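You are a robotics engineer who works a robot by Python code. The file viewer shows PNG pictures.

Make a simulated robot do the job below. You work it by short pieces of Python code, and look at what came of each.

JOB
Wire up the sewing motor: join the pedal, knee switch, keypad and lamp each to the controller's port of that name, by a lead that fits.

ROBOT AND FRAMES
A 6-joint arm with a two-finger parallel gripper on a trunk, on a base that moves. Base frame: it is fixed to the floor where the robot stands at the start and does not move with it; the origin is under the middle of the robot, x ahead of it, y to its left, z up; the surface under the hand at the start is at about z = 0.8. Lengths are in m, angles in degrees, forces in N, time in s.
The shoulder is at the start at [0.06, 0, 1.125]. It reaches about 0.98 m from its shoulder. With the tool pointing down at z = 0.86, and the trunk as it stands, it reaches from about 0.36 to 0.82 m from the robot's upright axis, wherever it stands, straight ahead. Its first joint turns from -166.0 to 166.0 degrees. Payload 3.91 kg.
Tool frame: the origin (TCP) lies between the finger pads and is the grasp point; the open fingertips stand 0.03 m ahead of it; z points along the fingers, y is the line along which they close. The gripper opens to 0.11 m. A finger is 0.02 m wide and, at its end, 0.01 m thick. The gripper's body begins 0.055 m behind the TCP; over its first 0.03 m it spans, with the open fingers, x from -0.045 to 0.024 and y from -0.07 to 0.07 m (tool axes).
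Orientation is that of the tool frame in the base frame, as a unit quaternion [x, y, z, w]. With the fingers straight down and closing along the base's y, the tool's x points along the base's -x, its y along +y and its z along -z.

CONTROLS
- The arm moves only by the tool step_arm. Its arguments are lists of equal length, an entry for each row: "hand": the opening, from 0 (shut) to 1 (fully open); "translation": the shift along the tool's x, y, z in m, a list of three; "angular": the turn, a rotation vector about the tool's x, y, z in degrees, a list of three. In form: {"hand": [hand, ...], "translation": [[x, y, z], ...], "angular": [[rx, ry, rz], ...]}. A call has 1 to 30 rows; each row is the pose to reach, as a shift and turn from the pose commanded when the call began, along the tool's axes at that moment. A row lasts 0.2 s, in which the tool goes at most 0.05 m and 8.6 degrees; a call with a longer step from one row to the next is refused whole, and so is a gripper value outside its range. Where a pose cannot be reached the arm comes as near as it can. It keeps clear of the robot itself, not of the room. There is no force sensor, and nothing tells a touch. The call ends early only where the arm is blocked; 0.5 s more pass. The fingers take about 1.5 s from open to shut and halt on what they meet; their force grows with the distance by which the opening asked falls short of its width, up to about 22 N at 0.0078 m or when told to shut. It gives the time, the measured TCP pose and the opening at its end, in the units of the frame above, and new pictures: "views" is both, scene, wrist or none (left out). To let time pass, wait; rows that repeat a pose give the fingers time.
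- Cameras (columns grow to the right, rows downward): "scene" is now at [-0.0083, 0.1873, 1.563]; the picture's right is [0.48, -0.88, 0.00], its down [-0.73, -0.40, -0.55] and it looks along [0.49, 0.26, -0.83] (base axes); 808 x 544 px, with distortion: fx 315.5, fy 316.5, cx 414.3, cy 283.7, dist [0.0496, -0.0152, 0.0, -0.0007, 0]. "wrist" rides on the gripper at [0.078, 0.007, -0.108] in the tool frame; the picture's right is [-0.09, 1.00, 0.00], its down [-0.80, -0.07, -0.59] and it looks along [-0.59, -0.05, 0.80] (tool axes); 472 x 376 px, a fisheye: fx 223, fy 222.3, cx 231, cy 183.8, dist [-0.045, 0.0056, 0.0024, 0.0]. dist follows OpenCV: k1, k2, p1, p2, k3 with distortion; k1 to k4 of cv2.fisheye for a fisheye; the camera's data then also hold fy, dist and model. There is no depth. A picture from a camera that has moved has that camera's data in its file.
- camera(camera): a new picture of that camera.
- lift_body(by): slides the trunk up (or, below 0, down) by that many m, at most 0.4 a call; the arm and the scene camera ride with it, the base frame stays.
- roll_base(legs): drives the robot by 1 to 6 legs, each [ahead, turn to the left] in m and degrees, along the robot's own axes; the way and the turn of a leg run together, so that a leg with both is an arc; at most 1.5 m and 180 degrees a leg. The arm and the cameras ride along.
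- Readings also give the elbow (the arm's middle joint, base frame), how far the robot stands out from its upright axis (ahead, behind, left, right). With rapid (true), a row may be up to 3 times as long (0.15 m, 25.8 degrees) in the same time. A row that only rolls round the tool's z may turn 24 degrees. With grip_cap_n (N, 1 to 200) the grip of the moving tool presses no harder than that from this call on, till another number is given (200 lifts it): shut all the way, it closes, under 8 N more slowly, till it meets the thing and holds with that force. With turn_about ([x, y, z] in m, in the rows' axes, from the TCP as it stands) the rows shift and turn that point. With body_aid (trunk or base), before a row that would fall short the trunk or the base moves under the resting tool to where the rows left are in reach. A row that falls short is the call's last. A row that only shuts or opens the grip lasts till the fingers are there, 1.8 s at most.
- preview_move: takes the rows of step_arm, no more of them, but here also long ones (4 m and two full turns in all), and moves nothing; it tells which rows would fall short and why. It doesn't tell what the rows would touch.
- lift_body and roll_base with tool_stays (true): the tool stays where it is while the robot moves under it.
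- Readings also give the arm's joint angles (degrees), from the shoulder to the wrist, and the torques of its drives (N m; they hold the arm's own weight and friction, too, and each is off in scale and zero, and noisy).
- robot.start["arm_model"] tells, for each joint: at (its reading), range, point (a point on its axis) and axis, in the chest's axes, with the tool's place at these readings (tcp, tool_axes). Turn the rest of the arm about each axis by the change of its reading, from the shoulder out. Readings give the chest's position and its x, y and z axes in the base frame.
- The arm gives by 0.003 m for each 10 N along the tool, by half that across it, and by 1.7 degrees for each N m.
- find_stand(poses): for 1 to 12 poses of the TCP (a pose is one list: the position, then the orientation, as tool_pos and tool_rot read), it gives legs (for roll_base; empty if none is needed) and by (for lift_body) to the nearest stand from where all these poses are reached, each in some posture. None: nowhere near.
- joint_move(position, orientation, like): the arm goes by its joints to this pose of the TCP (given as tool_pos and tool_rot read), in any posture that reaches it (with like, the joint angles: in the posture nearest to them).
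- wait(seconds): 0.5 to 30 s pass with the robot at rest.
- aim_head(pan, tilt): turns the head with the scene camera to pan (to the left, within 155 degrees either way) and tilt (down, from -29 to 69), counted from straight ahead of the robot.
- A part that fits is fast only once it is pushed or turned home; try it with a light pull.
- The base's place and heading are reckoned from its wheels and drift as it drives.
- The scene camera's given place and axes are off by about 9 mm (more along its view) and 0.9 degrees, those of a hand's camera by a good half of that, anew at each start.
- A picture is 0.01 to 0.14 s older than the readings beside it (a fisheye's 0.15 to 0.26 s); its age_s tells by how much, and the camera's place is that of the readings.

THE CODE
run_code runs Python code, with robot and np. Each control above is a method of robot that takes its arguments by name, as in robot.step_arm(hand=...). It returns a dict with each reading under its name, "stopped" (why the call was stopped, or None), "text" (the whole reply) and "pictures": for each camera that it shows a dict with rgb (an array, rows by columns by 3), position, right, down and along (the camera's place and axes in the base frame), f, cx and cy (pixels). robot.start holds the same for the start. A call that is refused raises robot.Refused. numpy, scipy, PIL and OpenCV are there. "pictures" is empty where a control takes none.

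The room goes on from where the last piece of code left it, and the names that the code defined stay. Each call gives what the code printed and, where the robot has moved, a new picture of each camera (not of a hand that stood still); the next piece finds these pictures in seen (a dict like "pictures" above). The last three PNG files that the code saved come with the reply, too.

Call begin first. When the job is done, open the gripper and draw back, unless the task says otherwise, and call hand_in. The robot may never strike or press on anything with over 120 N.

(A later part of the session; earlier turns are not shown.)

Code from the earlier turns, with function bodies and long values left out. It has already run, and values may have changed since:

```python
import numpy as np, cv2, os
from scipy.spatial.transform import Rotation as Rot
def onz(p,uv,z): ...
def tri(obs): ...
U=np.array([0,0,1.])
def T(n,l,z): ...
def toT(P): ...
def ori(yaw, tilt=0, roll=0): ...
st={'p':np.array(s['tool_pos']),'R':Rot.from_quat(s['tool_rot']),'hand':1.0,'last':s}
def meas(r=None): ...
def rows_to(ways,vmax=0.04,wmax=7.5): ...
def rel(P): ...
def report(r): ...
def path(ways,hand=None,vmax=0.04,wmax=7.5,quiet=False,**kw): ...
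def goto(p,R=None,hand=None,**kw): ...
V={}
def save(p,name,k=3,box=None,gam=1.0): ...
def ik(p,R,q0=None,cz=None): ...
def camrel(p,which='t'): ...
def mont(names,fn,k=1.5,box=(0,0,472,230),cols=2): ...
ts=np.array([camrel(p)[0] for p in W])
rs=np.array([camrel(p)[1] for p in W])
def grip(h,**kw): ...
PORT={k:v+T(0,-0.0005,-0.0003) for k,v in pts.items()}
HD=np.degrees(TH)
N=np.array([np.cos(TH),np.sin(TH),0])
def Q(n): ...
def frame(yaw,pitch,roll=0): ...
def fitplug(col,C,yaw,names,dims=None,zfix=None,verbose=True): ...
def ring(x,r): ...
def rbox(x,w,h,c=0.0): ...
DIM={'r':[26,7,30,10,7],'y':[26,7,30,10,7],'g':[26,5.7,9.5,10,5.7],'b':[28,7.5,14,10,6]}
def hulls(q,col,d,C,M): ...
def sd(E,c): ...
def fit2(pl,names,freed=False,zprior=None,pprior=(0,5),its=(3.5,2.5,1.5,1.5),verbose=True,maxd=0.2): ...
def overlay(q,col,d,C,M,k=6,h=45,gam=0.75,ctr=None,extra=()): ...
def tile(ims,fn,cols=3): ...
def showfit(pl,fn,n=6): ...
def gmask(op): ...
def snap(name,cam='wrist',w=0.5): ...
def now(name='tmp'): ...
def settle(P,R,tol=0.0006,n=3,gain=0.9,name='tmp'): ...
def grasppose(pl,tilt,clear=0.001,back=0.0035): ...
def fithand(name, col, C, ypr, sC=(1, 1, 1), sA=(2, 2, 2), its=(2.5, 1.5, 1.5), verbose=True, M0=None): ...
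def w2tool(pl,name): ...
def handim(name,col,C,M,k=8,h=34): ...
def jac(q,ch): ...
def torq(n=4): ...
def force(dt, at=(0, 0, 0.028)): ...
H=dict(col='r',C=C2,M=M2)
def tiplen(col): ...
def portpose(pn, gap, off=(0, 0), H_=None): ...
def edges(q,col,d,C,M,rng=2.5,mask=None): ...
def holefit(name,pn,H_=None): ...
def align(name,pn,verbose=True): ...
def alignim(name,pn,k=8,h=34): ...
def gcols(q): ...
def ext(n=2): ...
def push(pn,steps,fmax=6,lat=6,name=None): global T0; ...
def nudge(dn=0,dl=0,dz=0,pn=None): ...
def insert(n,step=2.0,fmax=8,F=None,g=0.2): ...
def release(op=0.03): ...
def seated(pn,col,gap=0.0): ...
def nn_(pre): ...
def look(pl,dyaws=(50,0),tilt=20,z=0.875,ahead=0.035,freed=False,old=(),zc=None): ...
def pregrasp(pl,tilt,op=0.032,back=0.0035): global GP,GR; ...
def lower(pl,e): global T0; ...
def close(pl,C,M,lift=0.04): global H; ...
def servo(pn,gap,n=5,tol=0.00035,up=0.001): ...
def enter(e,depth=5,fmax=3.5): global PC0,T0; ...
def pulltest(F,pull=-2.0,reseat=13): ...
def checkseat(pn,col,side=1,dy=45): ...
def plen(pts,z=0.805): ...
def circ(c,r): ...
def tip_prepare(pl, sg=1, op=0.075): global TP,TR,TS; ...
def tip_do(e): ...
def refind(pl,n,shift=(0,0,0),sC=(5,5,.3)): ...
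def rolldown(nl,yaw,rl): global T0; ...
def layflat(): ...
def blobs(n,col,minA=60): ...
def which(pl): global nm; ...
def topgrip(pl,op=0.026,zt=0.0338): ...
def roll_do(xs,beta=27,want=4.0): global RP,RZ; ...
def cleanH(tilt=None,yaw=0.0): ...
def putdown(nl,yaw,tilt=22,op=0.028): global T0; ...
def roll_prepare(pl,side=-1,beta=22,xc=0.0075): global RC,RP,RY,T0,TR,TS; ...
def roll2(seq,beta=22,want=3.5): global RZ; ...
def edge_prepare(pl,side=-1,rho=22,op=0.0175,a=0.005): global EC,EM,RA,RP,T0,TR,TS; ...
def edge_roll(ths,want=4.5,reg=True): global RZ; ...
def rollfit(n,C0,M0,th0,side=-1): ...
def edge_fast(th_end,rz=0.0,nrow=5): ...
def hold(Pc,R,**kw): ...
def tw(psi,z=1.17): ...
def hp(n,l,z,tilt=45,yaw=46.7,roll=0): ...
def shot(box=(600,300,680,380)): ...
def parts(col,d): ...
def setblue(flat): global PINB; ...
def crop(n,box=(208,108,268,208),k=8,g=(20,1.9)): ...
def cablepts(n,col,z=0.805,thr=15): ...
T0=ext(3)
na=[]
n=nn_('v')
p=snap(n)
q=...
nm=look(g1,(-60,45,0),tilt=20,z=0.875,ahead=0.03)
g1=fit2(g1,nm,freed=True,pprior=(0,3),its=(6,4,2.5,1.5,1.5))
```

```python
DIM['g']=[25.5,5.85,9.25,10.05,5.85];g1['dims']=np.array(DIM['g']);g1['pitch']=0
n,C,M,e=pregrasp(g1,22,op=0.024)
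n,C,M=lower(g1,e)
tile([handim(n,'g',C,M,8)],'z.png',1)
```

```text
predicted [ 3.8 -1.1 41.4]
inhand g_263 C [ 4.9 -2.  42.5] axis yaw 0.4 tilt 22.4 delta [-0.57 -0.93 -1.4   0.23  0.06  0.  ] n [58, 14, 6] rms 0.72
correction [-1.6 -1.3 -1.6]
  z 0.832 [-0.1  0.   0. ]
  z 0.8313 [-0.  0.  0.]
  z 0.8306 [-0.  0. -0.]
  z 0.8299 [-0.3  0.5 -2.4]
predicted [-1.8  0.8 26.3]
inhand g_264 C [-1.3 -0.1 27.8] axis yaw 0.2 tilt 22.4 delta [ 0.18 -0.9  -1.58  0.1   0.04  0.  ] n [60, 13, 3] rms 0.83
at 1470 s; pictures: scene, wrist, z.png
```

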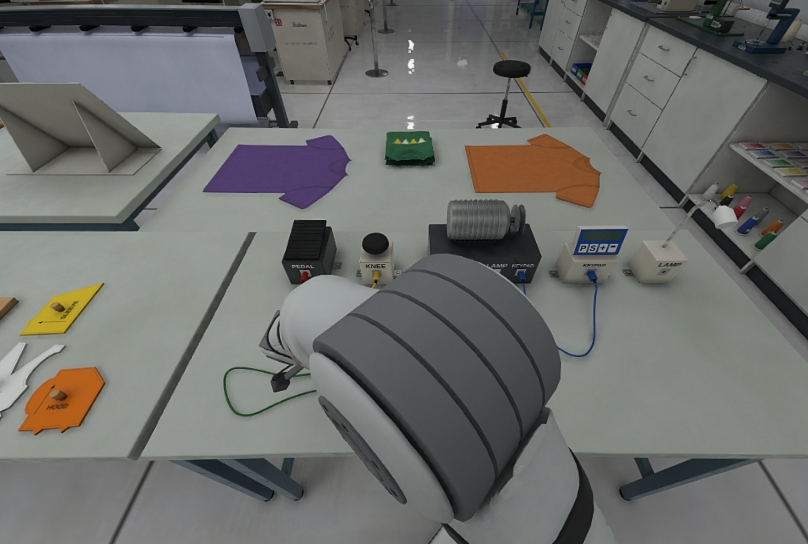

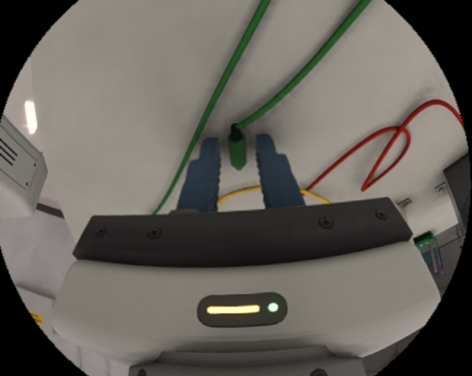

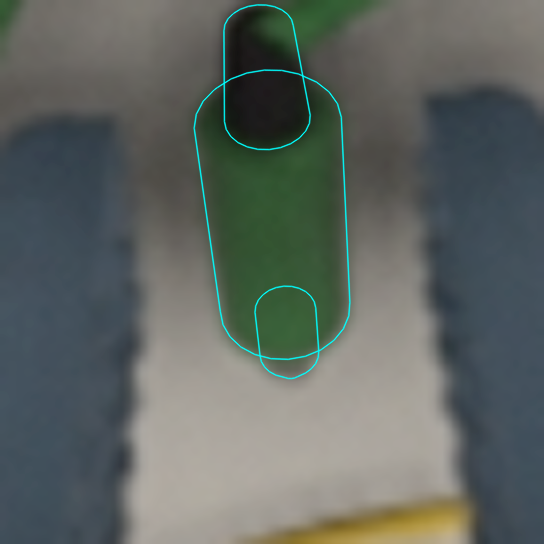

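```python
C0,M0=w2tool(g1,n)
for r_ in (5.55,5.65,5.75,5.85):
    DIM['g']=[25.5,r_,9.25,10.05,r_];C,M=fithand(n,'g',C0,M0,(1.5,1.5,.7),(1,.1,.5),its=(3.5,2.5,1.5,1.5));print(r_,'below tcp',(C[0]*.375+C[2]*.927)*1e3)
```

```text
inhand g_264 C [-0.1 -0.  25.3] axis yaw 0.0 tilt 22.5 delta [-1.9  -0.84  0.27 -0.08 -0.01 -0.  ] n [59, 13, 5] rms 0.61
5.55 below tcp 23.4063882813587
inhand g_264 C [-0.4 -0.  26. ] axis yaw 0.1 tilt 22.5 delta [-1.34 -0.85 -0.24 -0.04  0.01  0.  ] n [60, 13, 5] rms 0.59
5.65 below tcp 23.920910439969177
inhand g_264 C [-0.9 -0.1 26.9] axis yaw 0.2 tilt 22.4 delta [-0.58 -0.88 -0.92  0.06  0.02  0.  ] n [60, 14, 3] rms 0.74
5.75 below tcp 24.603970703414415
inhand g_264 C [-1.3 -0.1 27.8] axis yaw 0.2 tilt 22.4 delta [ 0.18 -0.9  -1.58  0.1   0.04  0.  ] n [60, 13, 3] rms 0.83
5.85 below tcp 25.269629635440833
at 1470 s; pictures: none, as the robot has not moved
```

```python
DIM['g']=[25.5,5.62,9.25,10.05,5.62];C,M=fithand(n,'g',C0,M0,(1.5,1.5,.3),(1,.1,.5),its=(3.5,2.5,1.5,1.5))
ims=close(g1,C,M)
t=np.degrees(np.arctan2(H['M'][2,0],-H['M'][0,0]));print(t)
tile(ims,'z1.png',2)
```

```text
inhand g_264 C [-0.3 -0.  25.7] axis yaw 0.0 tilt 22.5 delta [-1.56 -0.84 -0.04 -0.06 -0.    0.  ] n [60, 13, 5] rms 0.58
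opening 0.0109
inhand g_265 C [-0.4 -0.  25.7] axis yaw -0.2 tilt 21.9 delta [ 0.12 -0.04  0.03 -0.26  0.57  0.  ] n [9, 14, 5] rms 0.67
opening 0.0109
inhand g_266 C [-0.4 -0.  25.7] axis yaw -0.4 tilt 22.0 delta [-0.06  0.03 -0.01 -0.14 -0.15 -0.  ] n [9, 14, 5] rms 0.57
22.030080116187438
at 1474 s; pictures: scene, wrist, z1.png
```

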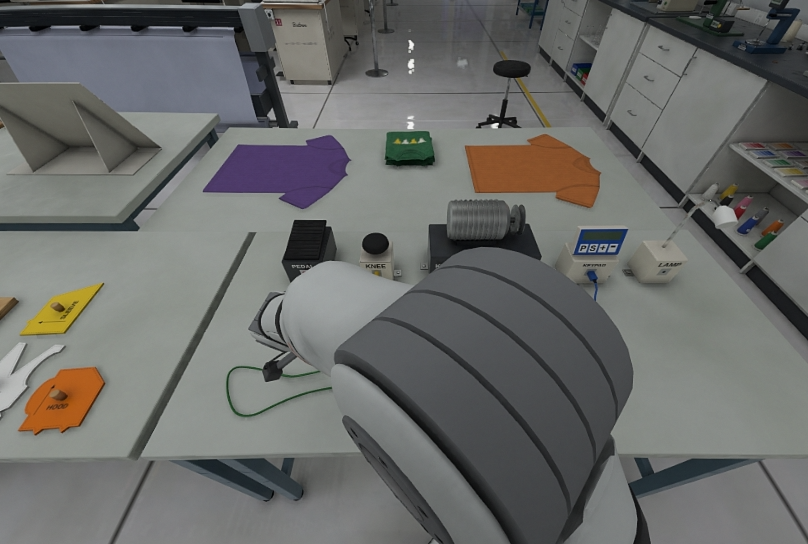

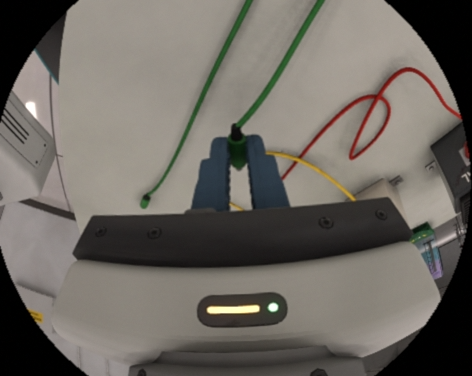

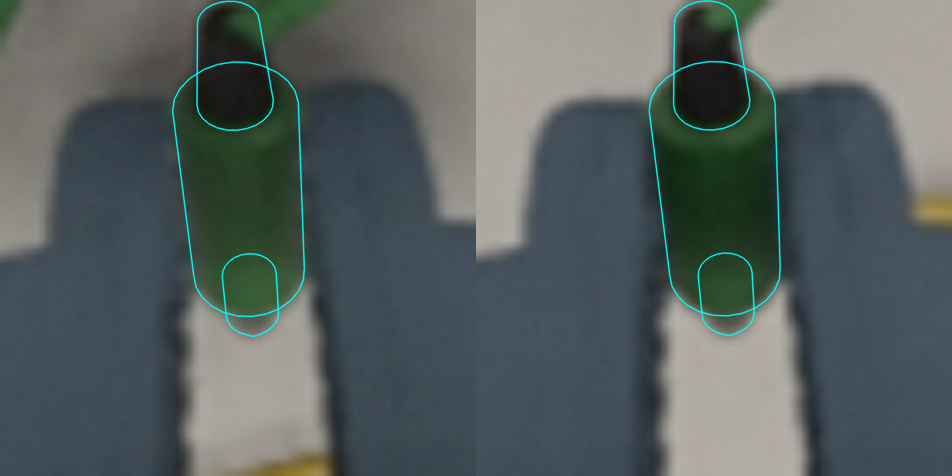

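```python
cleanH(22.1,0)
CUR='cL';P,R=portpose(CUR,0.03)
W=[hp(0.47,0.22,0.95,15,-7),hp(0.50,0.08,1.0,15,15),hp(0.55,-0.04,0.95,20,40),(P+U*0.02-N*0.02,R),(P,R)]
q=None
for w in W: q,e=ik(*w,q);print(q,e)
path(W,vmax=0.015)
n,e=servo(CUR,0.012,up=0.0005)
C,M=fithand(n,'g',H['C'],H['M'],(.5,.5,.3),(2,1.5,2))
tile([alignim(n,CUR)],'z.png',1)
```

```text
[-85.  20.   0. 103. -18.  59. 101.] 0.0
[-68.   8.   0. 110. -15.  53.  61.] 0.0
[-48.  11.   0. 116.  -5.  33.  12.] 0.0
[-46.  27.   0. 108.   1.  23.  -2.] 0.0
[-46.  31.   0. 105.   1.  22.  -2.] 0.0
t 1482.3 T [ 0.641  -0.0505  0.8697] err mm [0.9 0.8 0.4] rot [ 0.06 -0.15 -0.01] open 0.0109 J [-46.0, 31.0, 0.0, 105.1, 0.6, 21.4, -1.2] stop None
Traceback (most recent call last):
  File "code25", line 25, in holefit
    h=H_ or H;p=V[name];q=Q(name);C=PORT[pn];g=p['rgb'].astype(float).mean(2)
                          ~^^^^^^
  File "code17", line 11, in Q
    return withcam(p,*toolpose(p,'m'))
                      ~~~~~~~~^^^^^^^
  File "code14", line 5, in toolpose
    a,Ra=_tp(p,'t');b,Rb=_tp(p,'p');Rc=p['cR']
                         ~~~^^^^^^^
  File "code13", line 9, in toolpose
    R=Rot.from_matrix(Rof(p))*C0['R'].inv(); return p['position']-R.apply(C0['t']),R
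                              ~~^^^^^
IndexError: only integers, slices (`:`), ellipsis (`...`), numpy.newaxis (`None`) and integer or boolean arrays are valid indices
at 1483 s; pictures: scene, wrist
```

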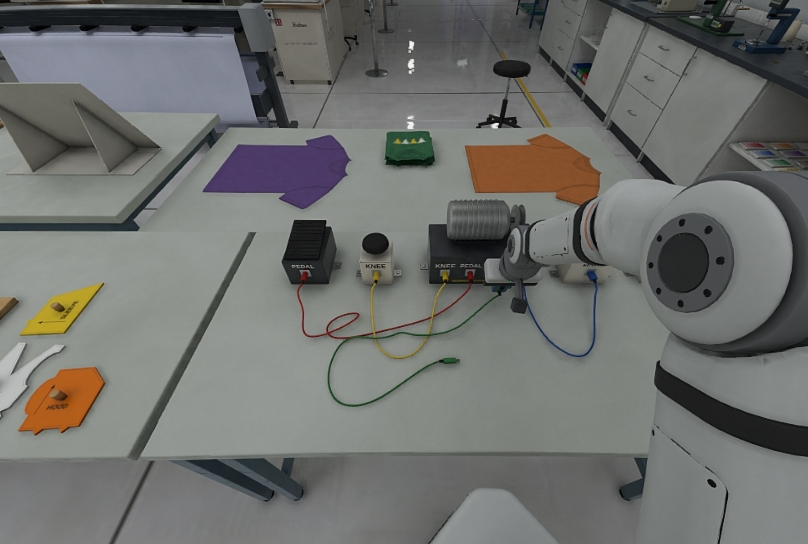

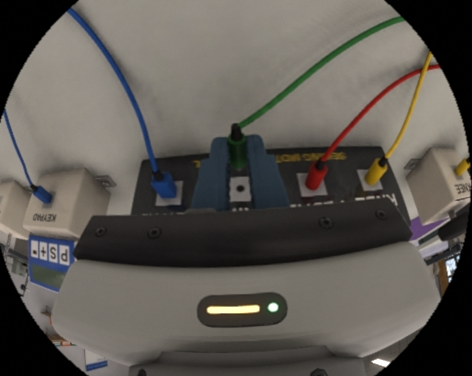

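```python
import linecache
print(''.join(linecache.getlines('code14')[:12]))
ws=[p for k,p in V.items() if 'tp' in p and p.get('model')=='fisheye']
cr=[camrel(p) for p in ws];ts_=np.array([c[0] for c in cr]);rs_=np.array([c[1] for c in cr])
print(len(ws),ts_.mean(0),ts_.std(0),rs_.mean(0),rs_.std(0))
try: print(ts.shape,ts.mean(0),rs.mean(0))
except Exception as ex: print(ex)
```

```text
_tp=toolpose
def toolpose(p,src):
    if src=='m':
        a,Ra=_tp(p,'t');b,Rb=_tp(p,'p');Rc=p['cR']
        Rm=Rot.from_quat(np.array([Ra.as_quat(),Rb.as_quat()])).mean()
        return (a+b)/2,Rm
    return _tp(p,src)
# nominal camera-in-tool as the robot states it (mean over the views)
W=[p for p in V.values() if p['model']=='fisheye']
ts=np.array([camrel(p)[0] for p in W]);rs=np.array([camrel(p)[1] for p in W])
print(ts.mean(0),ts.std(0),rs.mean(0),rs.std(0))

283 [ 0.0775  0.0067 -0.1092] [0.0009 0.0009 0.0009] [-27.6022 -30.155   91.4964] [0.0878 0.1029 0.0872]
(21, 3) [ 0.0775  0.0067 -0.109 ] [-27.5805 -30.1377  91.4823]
at 1483 s; pictures: none, as the robot has not moved
```

```python
C0={'t':ts.mean(0),'R':Rot.from_rotvec(np.radians(rs.mean(0)))}
n,e=servo(CUR,0.012,up=0.0005)
C,M=fithand(n,'g',H['C'],H['M'],(.5,.5,.3),(2,1.5,2))
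tile([alignim(n,CUR)],'z.png',1)
```

```text
h_268 hole - tip (n,l,z) mm [29.03 -0.42 -0.6 ] hole vs map [0.12 1.06 0.19] axis deg [-0.01  0.23] rms 3.8 543
h_268 hole - tip (n,l,z) mm [12.29 -0.15 -0.95] hole vs map [0.27 0.25 0.41] axis deg [-0.02  0.28] rms 2.9 377
h_268 hole - tip (n,l,z) mm [12.2   0.84 -0.68] hole vs map [-0.15  1.11 -0.25] axis deg [-0.02  0.21] rms 2.7 401
h_268 hole - tip (n,l,z) mm [13.06 -0.15 -1.01] hole vs map [0.06 0.66 0.09] axis deg [-0.02  0.26] rms 3.5 393
h_268 hole - tip (n,l,z) mm [13.1  -0.18 -1.02] hole vs map [0.06 0.66 0.08] axis deg [-0.02  0.25] rms 3.5 394
inhand h_268 C [-0.5  0.1 25.7] axis yaw -0.1 tilt 21.7 delta [ 0.05  0.08  0.08 -0.12  0.44 -0.  ] n [9, 16, 5] rms 0.62
at 1487 s; pictures: scene, wrist, z.png
```

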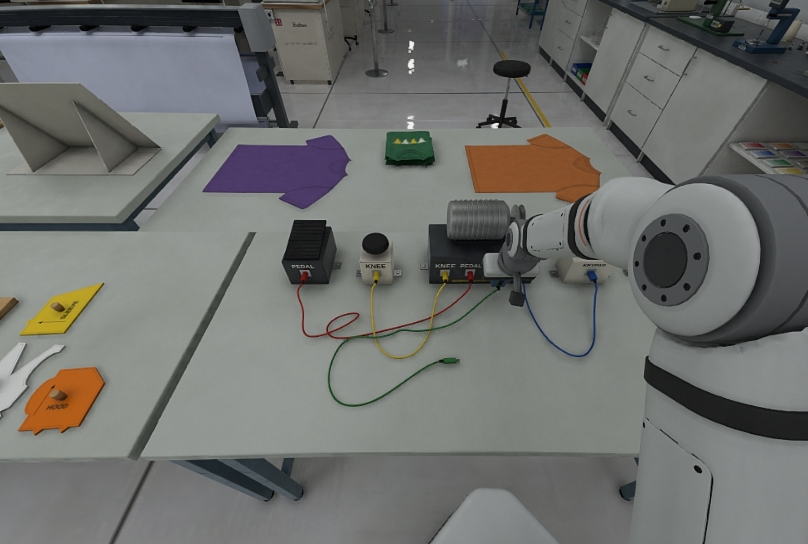

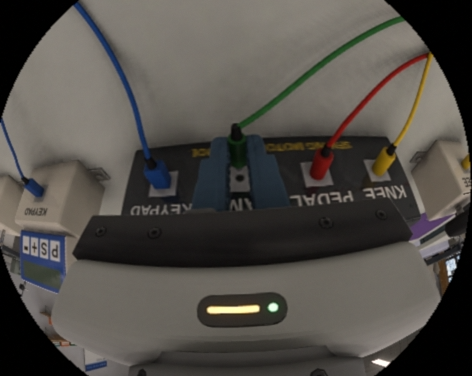

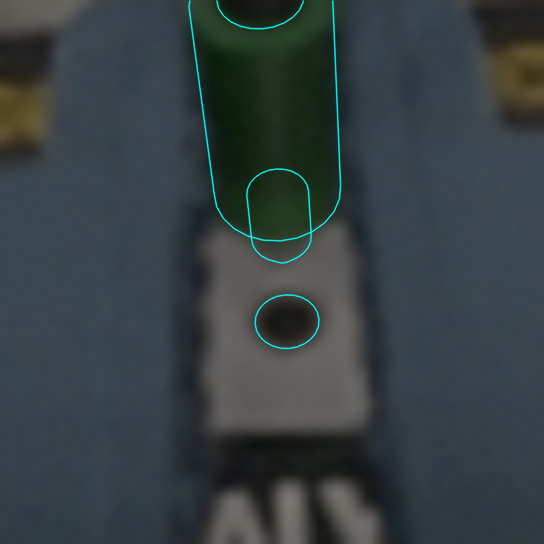

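```python
F=enter(e,depth=4,fmax=3.5)
n=nn_('h');snap(n);tile([crop(n)],'z.png',1)
```

```text
cmd [ 8.1 -0.   0. ] tip-port [-4.6  0.6 -0.6] F [-0.1 -0.   0.3]
cmd [11.1 -0.   0. ] tip-port [-1.2  0.1  0.5] F [ 0.2  0.6 -0.4]
cmd [12.3 -0.   0. ] tip-port [0.4 1.2 0.1] F [ 0.7 -0.  -0.5]
cmd [13.6 -0.   0. ] tip-port [ 1.   1.  -0.1] F [ 2.8 -0.1 -0.8]
cmd [14.8 -0.   0.2] tip-port [2.3 0.5 0.2] F [ 4.4  2.  -1. ]
at 1498 s; pictures: scene, wrist, z.png
```

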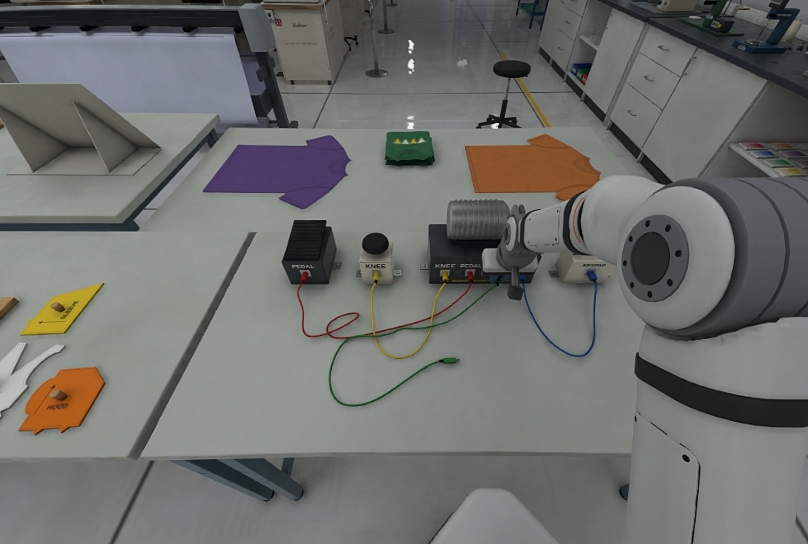

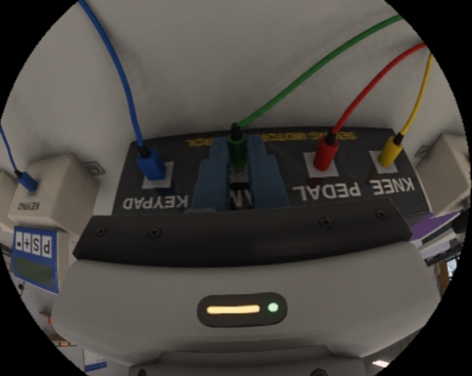

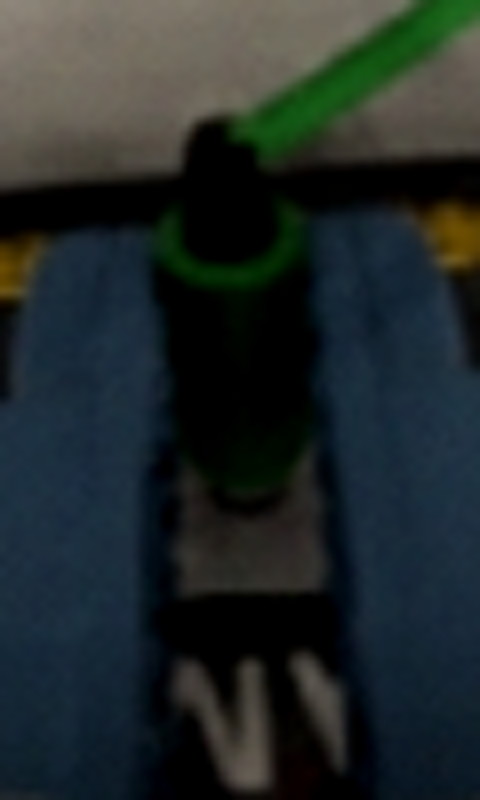

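```python
F=nudge(0.3,-0.2,0.5)
F=insert(6,1.0,9,F)
n2=nn_('h');snap(n2);tile([crop(n),crop(n2)],'z.png',2)
```

```text
cmd [15.1 -0.2  0.7] tip-port [1.5 1.1 0.3] F [ 5.1  0.1 -1. ]
cmd [16.1 -0.2  0.9] tip-port [1.9 0.3 0.5] F [ 5.  -0.2  0.7]
cmd [17.1 -0.2  0.7] tip-port [2.7 0.3 0.2] F [ 5.7 -0.2  0.8]
cmd [18.1 -0.2  0.6] tip-port [ 3.   1.2 -0.4] F [ 8.2 -0.2  0.9]
cmd [19.1 -0.2  0.4] tip-port [ 3.4  1.2 -0.5] F [ 9.5 -0.  -0.9]
at 1506 s; pictures: scene, wrist, z.png
```

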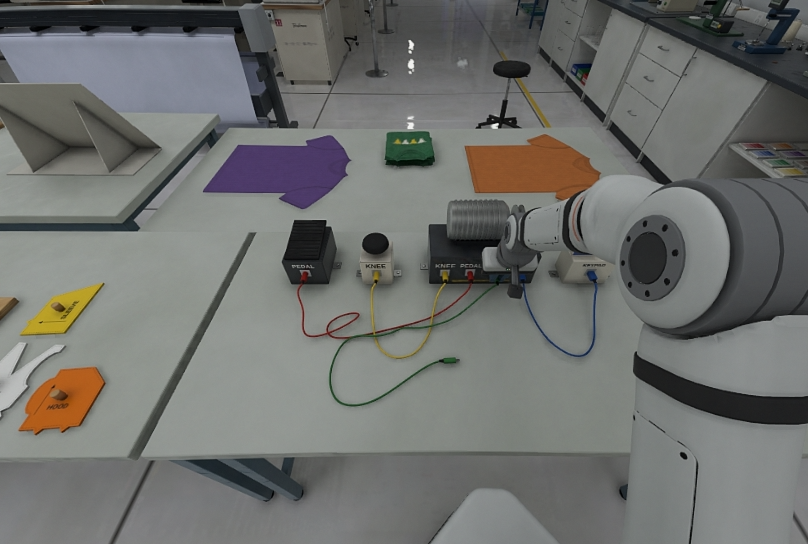

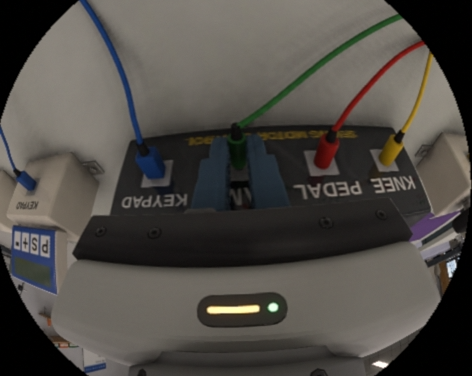

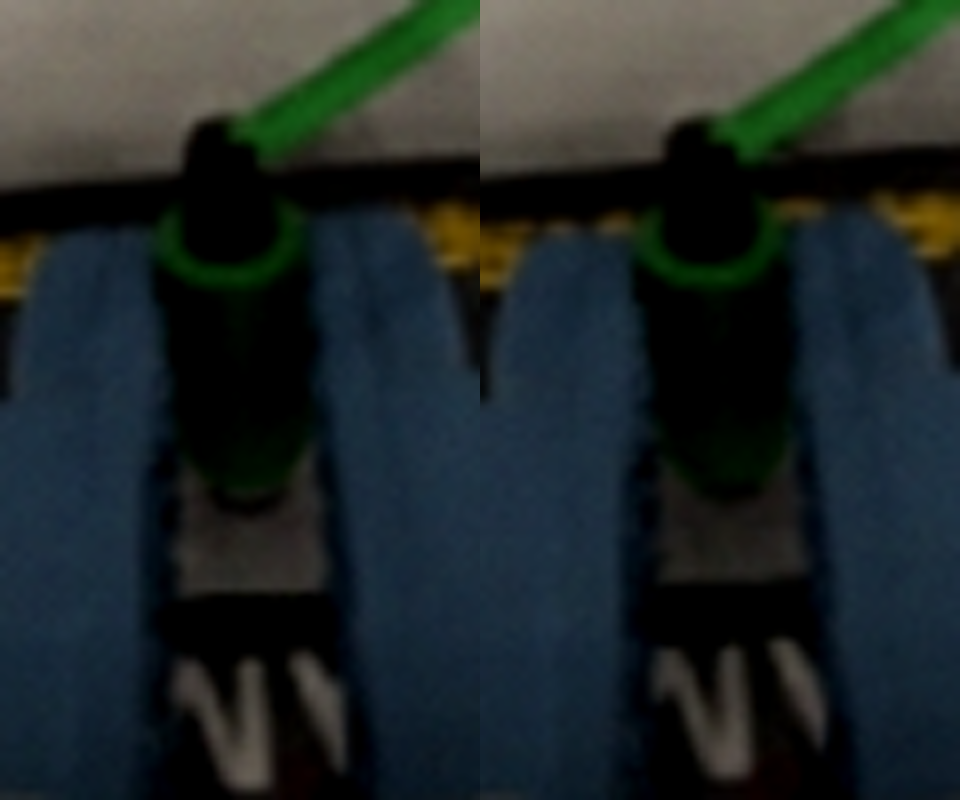

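```python
F=insert(10,1.0,13.5,F)
n3=nn_('h');snap(n3);tile([crop(n2),crop(n3)],'z.png',2)
```

```text
cmd [20.1 -0.2  0.6] tip-port [3.  0.4 0.1] F [11.4 -0.2  0.5]
cmd [21.1 -0.2  0.5] tip-port [3.  0.4 0.1] F [11.4 -0.2  0.5]
cmd [22.1 -0.2  0.4] tip-port [7.  0.8 0.1] F [ 9.4 -0.2  0.6]
cmd [23.1 -0.2  0.3] tip-port [ 7.2  0.7 -0.2] F [ 9.4 -0.2 -1.1]
cmd [24.1 -0.2  0.5] tip-port [ 8.   0.3 -0.5] F [ 9.3 -0.2  0.3]
cmd [25.1 -0.2  0.5] tip-port [ 8.3  0.6 -0. ] F [12.2  1.8 -0.1]
cmd [26.1 -0.6  0.5] tip-port [ 7.8  0.2 -0.2] F [14.9 -0.1 -0.3]
at 1516 s; pictures: scene, wrist, z.png
```

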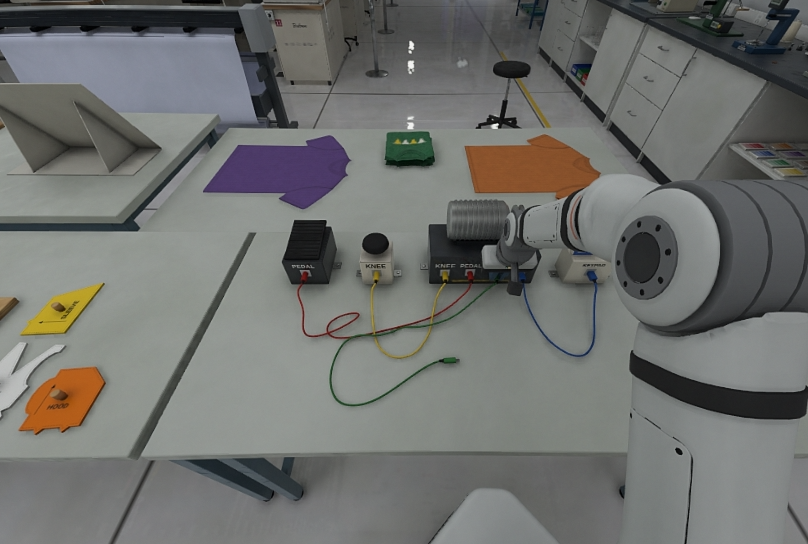

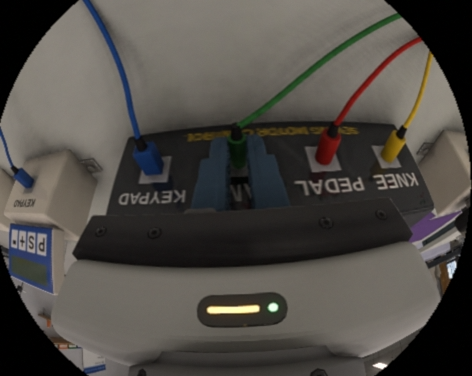

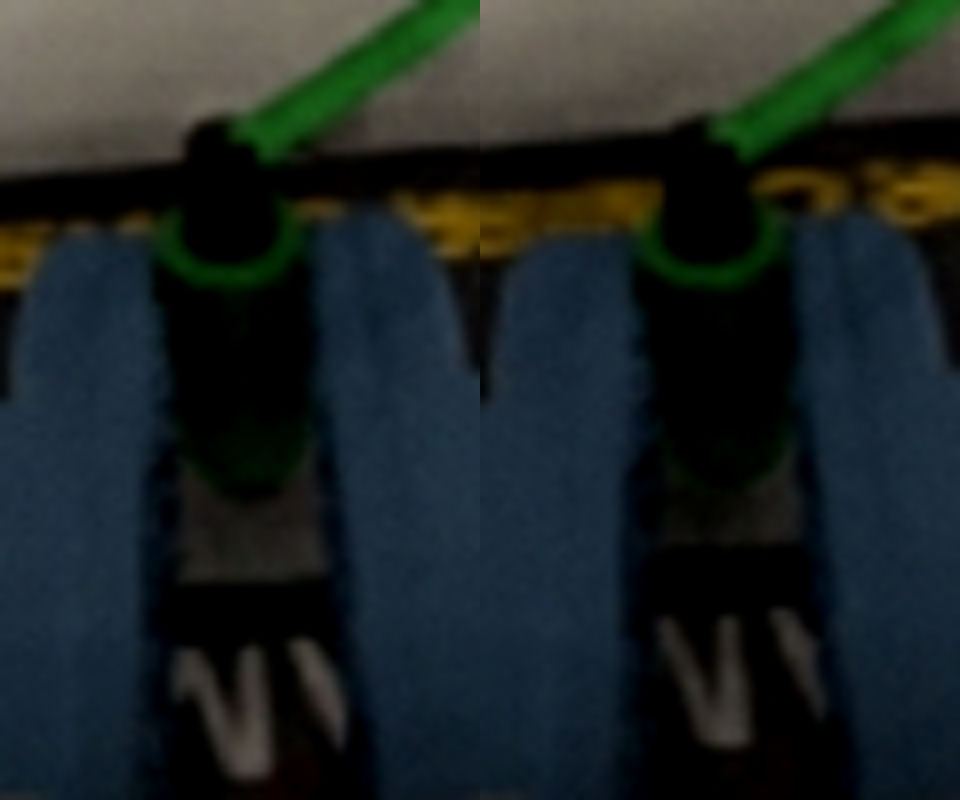

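```python
F=insert(2,1.0,17,F)
F=pulltest(F)
release(0.026)
tile(checkseat('cL','g',side=1),'z.png',2)
```

```text
cmd [27.1 -0.6  0.5] tip-port [ 7.8  0.2 -0.2] F [14.9 -0.1 -0.3]
cmd [28.1 -0.6  0.5] tip-port [8.5 0.1 0.2] F [17.4 -0.2 -0.6]
cmd [25.1 -0.6  0.5] tip-port [ 7.9  0.4 -0.4] F [10.5 -0.1 -1.7]
cmd [22.1 -0.6  0.7] tip-port [ 8.3 -0.1  0.3] F [ 3.2 -0.1  1.6]
cmd [20.5 -0.6  0.5] tip-port [ 8.2  0.2 -0.1] F [ 1.1 -0.1  2.2]
cmd [19.5 -0.6  0.2] tip-port [ 8.4  0.5 -0.2] F [-4.4  0.1  0.1]
cmd [22.5 -0.6  0.2] tip-port [ 8.2  0.6 -0.2] F [ 2.5  0.1 -1. ]
cmd [25.5 -0.6  0.2] tip-port [8.4 0.8 0.3] F [ 9.5 -0.1 -2.3]
cmd [26.7 -0.6  0.2] tip-port [ 7.8 -0.2  0.5] F [12.1 -0.  -2.5]
cmd [27.4 -0.6  0.2] tip-port [7.8 0.4 0.4] F [14.7 -0.1 -2.8]
cmd [23.3 -0.6  0.2] tip-port [ 8.3 -0.2 -0.1] F [ 4.8 -0.1 -1.4]
t 1536.7 T [ 0.6524 -0.0508  0.9202] err mm [2.  1.1 1.6] rot [ 0.   -0.01 -0.02] open 0.0258 J [-46.0, 27.9, 0.0, 100.8, 0.4, 29.1, -1.0] stop None
at 1539 s; pictures: scene, wrist, z.png
```

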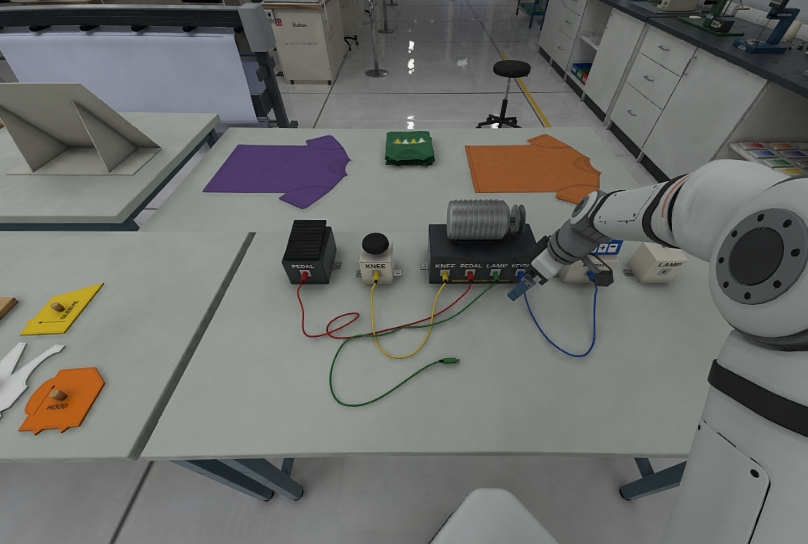

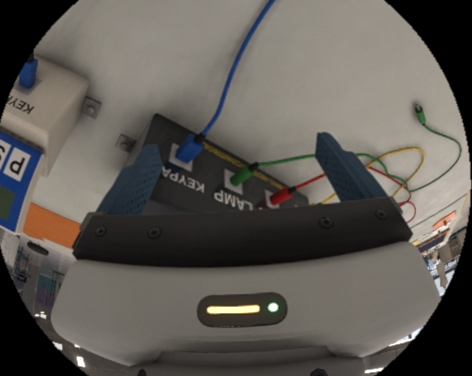

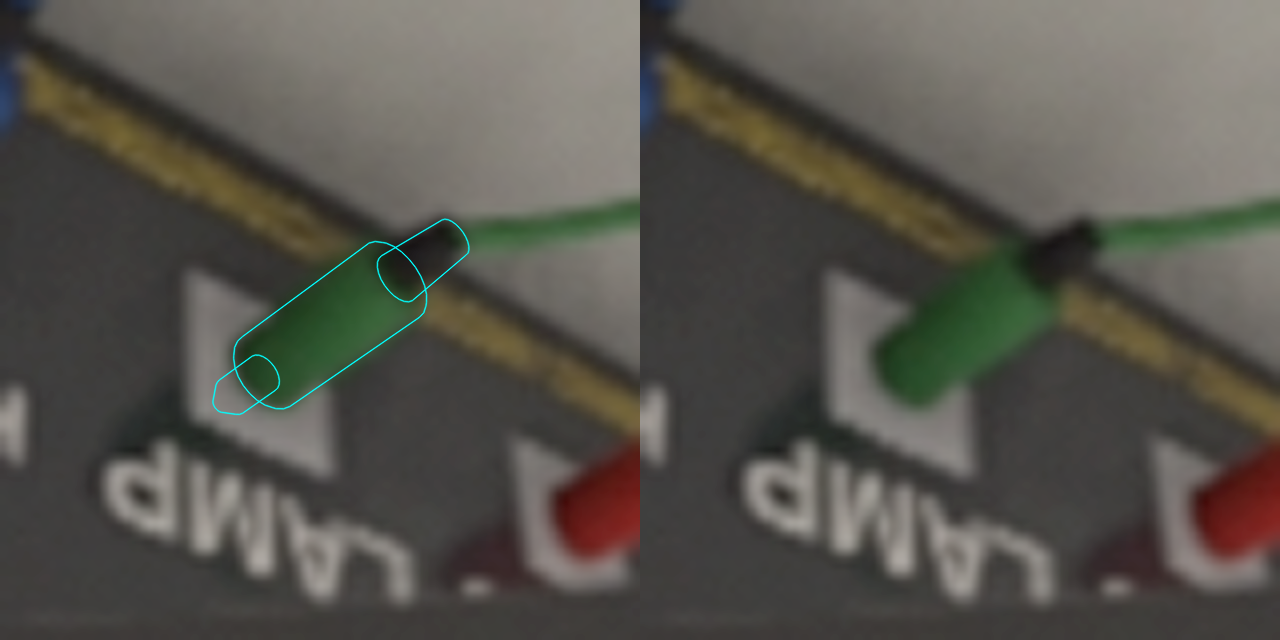

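```python
na=[]
goto(T(0.58,-0.2,0.97),ori(60,25),quiet=True)
for P,R in [(T(0.60,-0.33,1.0),ori(5,50)),(T(0.55,-0.45,1.0),ori(46.7,55))]:
    print(ik(P,R));goto(P,R,quiet=True);n=nn_('v');p=snap(n);na.append(n)
mont(na,'z.png',k=3,box=(100,40,400,220),cols=2)
```

```text
(array([-24.,  20.,   0., 110.,  96., -15., -83.]), np.float64(0.0))
(array([   3.,   27.,    0.,  101., -101.,  -40.,   70.]), np.float64(0.0))
at 1545 s; pictures: scene, wrist, z.png
```

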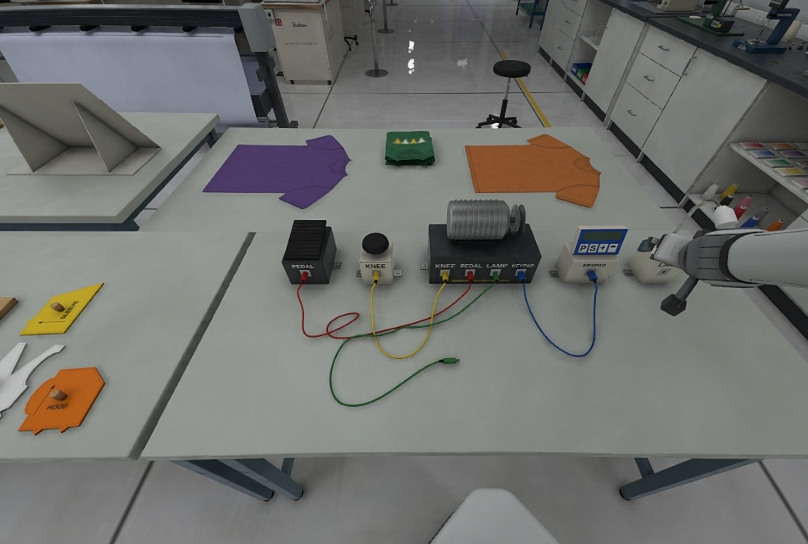

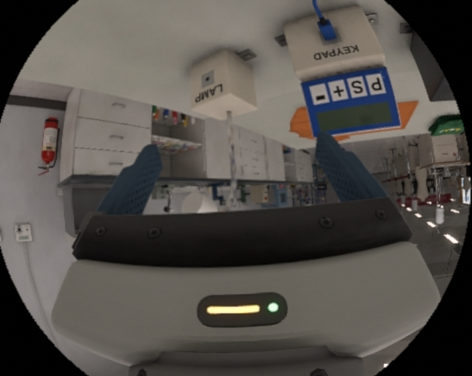

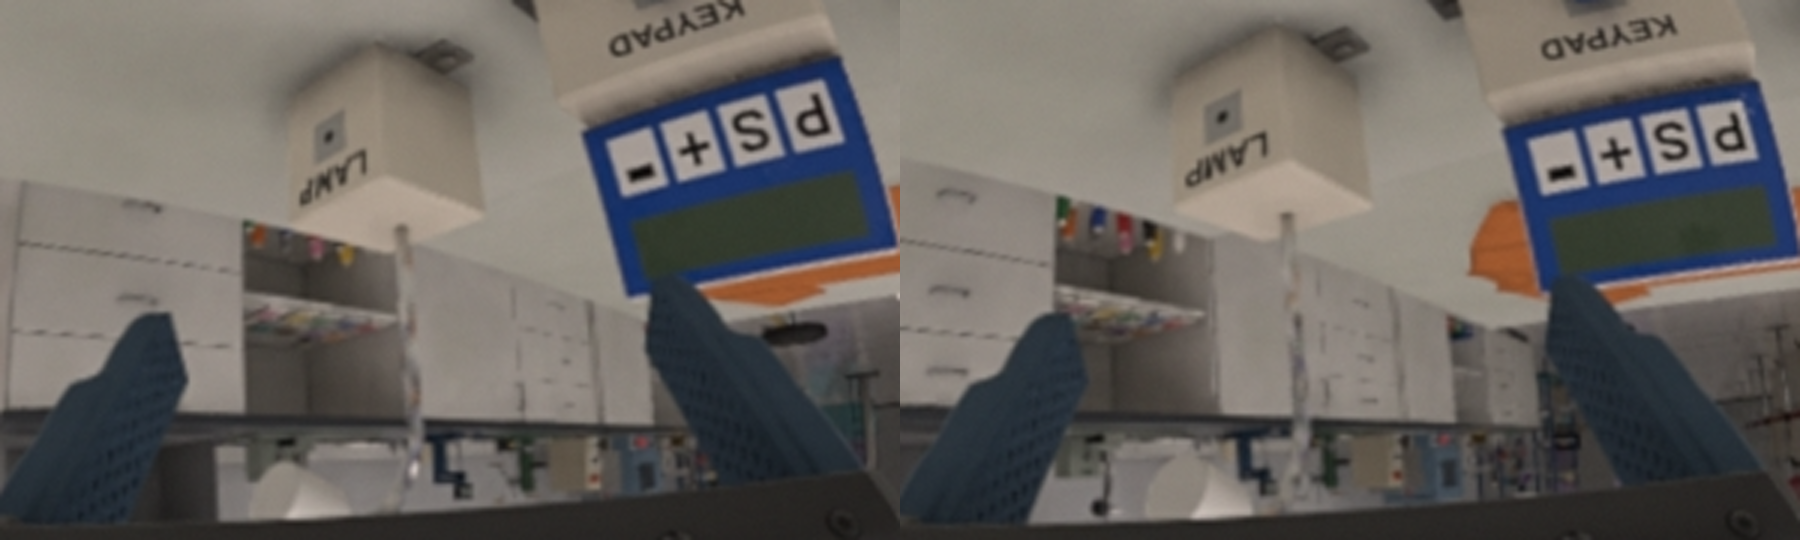

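```python
print(st['last']['text']);report(st['last'])
print(toT(st['p']))
for n in na: print(toT(V[n]['tp']),toT(V[n]['cp']),np.degrees((V[n]['tR']*V[n]['cR'].inv()).as_rotvec()).round(1))
```

```text
time_s: 1545.2
tool_pos: [0.6623, 0.1888, 1.0004]
tool_rot: [-0.108, 0.897, 0.054, 0.426]
opening: 0.1101
joint angles: [-18.5, 19.1, 0.0, 111.3, -108.5, 3.6, 111.6]
joint torques: [0.47, -16.57, -0.04, -7.88, -0.01, 0.43, 0.09]
elbow: [0.2173, 0.0531, 1.3422]
trunk travel left (down, up): [-0.4, 0.21]
robot x, y, heading: [0.0008, -0.0008, 0.1]
stands out: [0.706, 0.26, 0.283, 0.263]
chest position: [0.0002, 0.0008, 0.9772]
chest axes: [[1.0, -0.0001, -0.0001], [0.0001, 1.0, -0.0001], [0.0001, 0.0001, 1.0]]
head pan, tilt: [45.9, 47.9]
t 1545.2 T [ 0.5915 -0.3528  1.0004] err mm [41.5 97.2  0.4] rot [  1.46   3.96 -32.81] open 0.1101 J [-18.5, 19.1, 0.0, 111.3, -108.5, 3.6, 111.6] stop None
[ 0.55 -0.45  1.  ]
[ 0.6003 -0.3284  0.9991] [ 0.6  -0.33  1.  ] [-0.1  0.1 -0.4]
[ 0.5915 -0.3528  1.0004] [ 0.55 -0.45  1.  ] [ -1.9   3.8 -32.8]
at 1545 s; pictures: none, as the robot has not moved
```

```python
_path=path
def path(ways,hand=None,vmax=0.04,wmax=7.5,quiet=False,**kw):
    if hand is not None: st['hand']=hand
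    P=rows_to([(np.array(p,float),R) for p,R in ways],vmax,wmax)
    while P:
        ch,P=P[:30],P[30:]
        tr,an=rel(ch)
        r=robot.step_arm(hand=[st['hand']]*len(ch),translation=tr,angular=an,**kw)
        st['last']=r;st['p'],st['R']=ch[-1];a,Ra=meas(r)
        if r['stopped'] or np.linalg.norm(a-st['p'])>0.014 or np.degrees((Ra*st['R'].inv()).magnitude())>4:
            report(r);print(r['text']);st['p'],st['R']=a,Ra
            raise RuntimeError('stopped or short')
    if not quiet: report(r)
    return r
st['p'],st['R']=now()
print(st['R'].apply([0,0,1]),st['R'].apply([-1,0,0]))
q=None
for t in (50,48,45,40,30,20): q,e=ik(st['p'],ori(14,t),q);print(t,q,e)
goto(st['p']+U*0.002,vmax=0.002)
goto(st['p'],ori(14,40),wmax=0.8)
goto(st['p']-N*0.03,ori(14,20),wmax=3)
```

```text
[ 0.7522  0.1882 -0.6315] [0.6141 0.1472 0.7754]
50 [-19.  19.   0. 111. -91.   3.  94.] 0.0
48 [-19.  19.   0. 110. -48.   4.  51.] 0.0
45 [-18.  20.   0. 108. -23.   8.  25.] 0.0
40 [-18.  20.   0. 104. -10.  15.  13.] 0.0
30 [-18.  23.   0.  97.  -4.  30.   7.] 0.0
20 [-18.  26.   0.  89.  -2.  45.   5.] 0.0
t 1546.1 T [ 0.5916 -0.3531  1.0028] err mm [-0.2 -0.2 -0.1] rot [-0.03 -0.04  0.06] open 0.1101 J [-18.5, 19.0, 0.0, 111.3, -108.1, 3.6, 111.2] stop None
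t 1549.3 T [ 0.5908 -0.3557  1.004 ] err mm [-1.  -2.9  1.1] rot [-0.36 -0.42 -0.19] open 0.1101 J [-18.2, 19.9, 0.0, 104.7, -11.2, 15.2, 14.1] stop None
t 1551.3 T [ 0.5618 -0.3538  1.0055] err mm [ 0.  -0.9  2.6] rot [-0.2   0.08 -0.28] open 0.1101 J [-16.2, 22.4, 0.0, 94.5, -1.4, 43.0, 3.2] stop None
at 1551 s; pictures: scene, wrist
```

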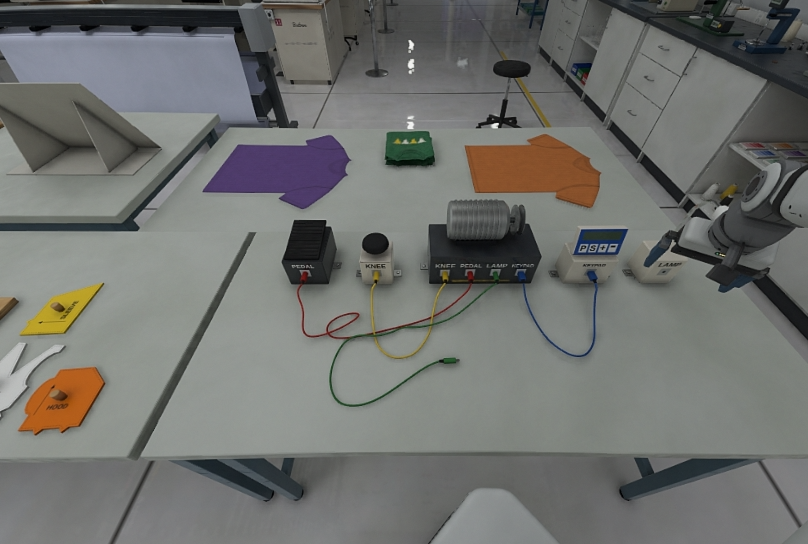

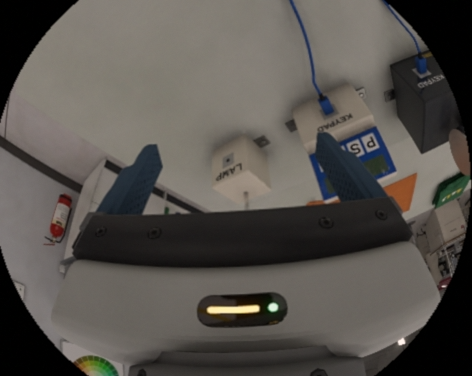

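```python
sn=[k for k in V if k.startswith('s_')][0];print(sn)
save(V[sn],'z.png',8,(660,165,770,290))
print(toT(V[sn]['position']))
r_1=tri([(V[sn],(725,217)),(Q(na[1]),(198,207))]);print(r_1)
q=None
for t in (22,28,33,36,40):
    R=ori(HD,t);P=PORT['Lm']-N*0.0128-R.apply([0,0,0.026]);q,e=ik(P,R,[-5,40,0,90,30,30,-60]);print(t,toT(P),q,e)
```

```text
s_174
[0.1443 0.1572 1.4266]
(array([0.8125, 0.1671, 1.0269]), [array([-2.2, -0.4]), array([-2.6,  0.6])])
22 [ 0.68   -0.4691  0.8697] [-10.  55.   0.  58.  17.  50. -46.] 0.0
28 [ 0.6775 -0.4691  0.8686] [ -9.  53.   0.  65.  25.  43. -54.] 0.0
33 [ 0.6755 -0.4691  0.8674] [ -8.  52.   0.  69.  34.  38. -63.] 0.0
36 [ 0.6744 -0.4691  0.8666] [ -7.  51.   0.  72.  41.  35. -69.] 0.0
40 [ 0.673  -0.4691  0.8655] [ -6.  50.   0.  75.  50.  33. -78.] 0.0
at 1551 s; pictures: z.png
```

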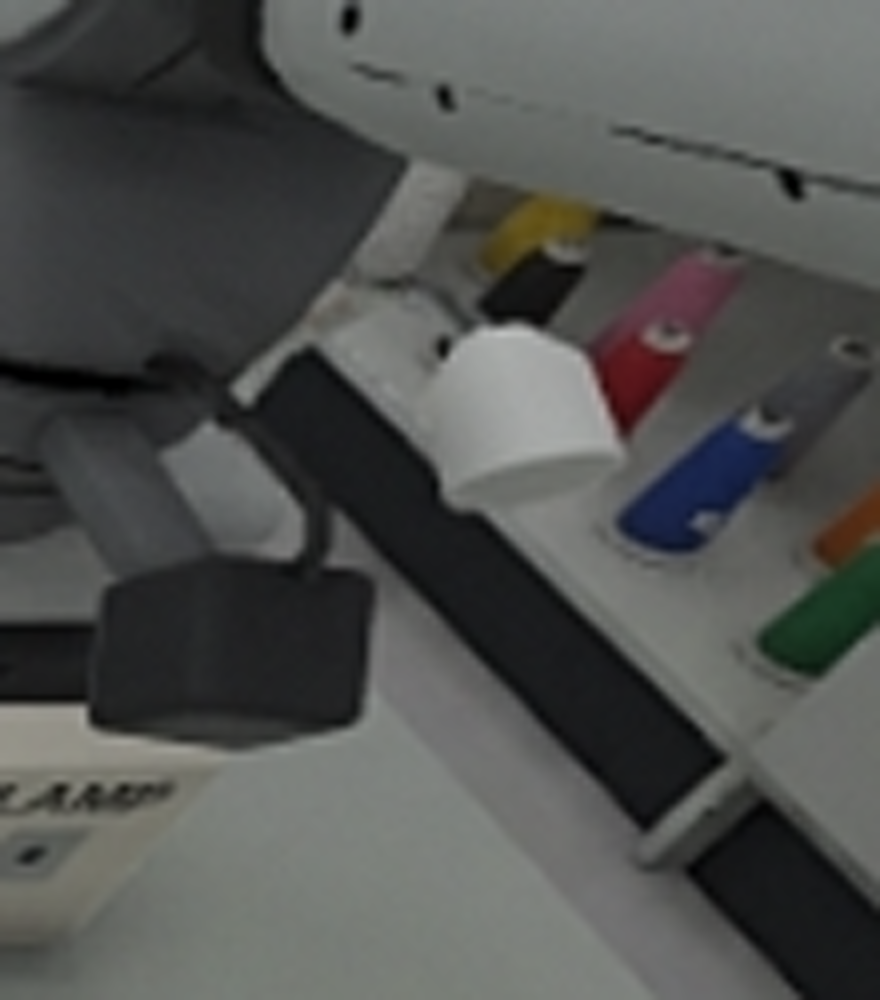

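```python
W=[(T(0.52,-0.15,0.96),ori(0,15)),(T(0.485,0.045,0.89),ori(-30,15))]
q=None
for w in W: q,e=ik(*w,q);print(q,e)
path(W,vmax=0.03);n=nn_('v');p=snap(n)
cs=[onz(Q(n),u,0.8085)[0] for u in blobs(n,'g',40)];print([toT(c) for c in cs])
c=min(cs,key=lambda c:np.linalg.norm(c-T(0.478,0.075,0.8085)))
g2=dict(col='g',C=c,yaw=-42.0,pitch=0,roll=0,dims=np.array(DIM['g'],float))
nm=look(g2,(50,0),tilt=20,z=0.875,ahead=0.03)
g2=fit2(g2,nm,zprior=(0.8081,0.0005),pprior=(0,2),its=(6,4,2.5,1.5,1.5));showfit(g2,'z.png')
print(ik(*grasppose(g2,37)))
```

```text
[-38.  14.   0. 114. -14.  41.  48.] 0.0
[-65.  21.   0. 117. -21.  45. 110.] 0.0
t 1555.0 T [0.4846 0.0453 0.8907] err mm [-0.4  0.3  0.7] rot [-0.2  -0.1  -0.17] open 0.1101 J [-64.8, 20.8, 0.0, 116.9, -21.4, 45.7, 110.5] stop None
[array([0.478 , 0.0788, 0.8085]), array([0.7612, 0.0597, 0.8085])]
g [0.4779 0.079  0.8089] ypr [-40.6  -0.3   0. ] dims [25.5   5.76  9.25 10.05  5.62] rms 1.17 ['v_276', 'v_277'] shift 0.3
(array([-78.,  36.,   0., 110., -37.,  60., 145.]), np.float64(0.0))
at 1560 s; pictures: scene, wrist, z.png
```

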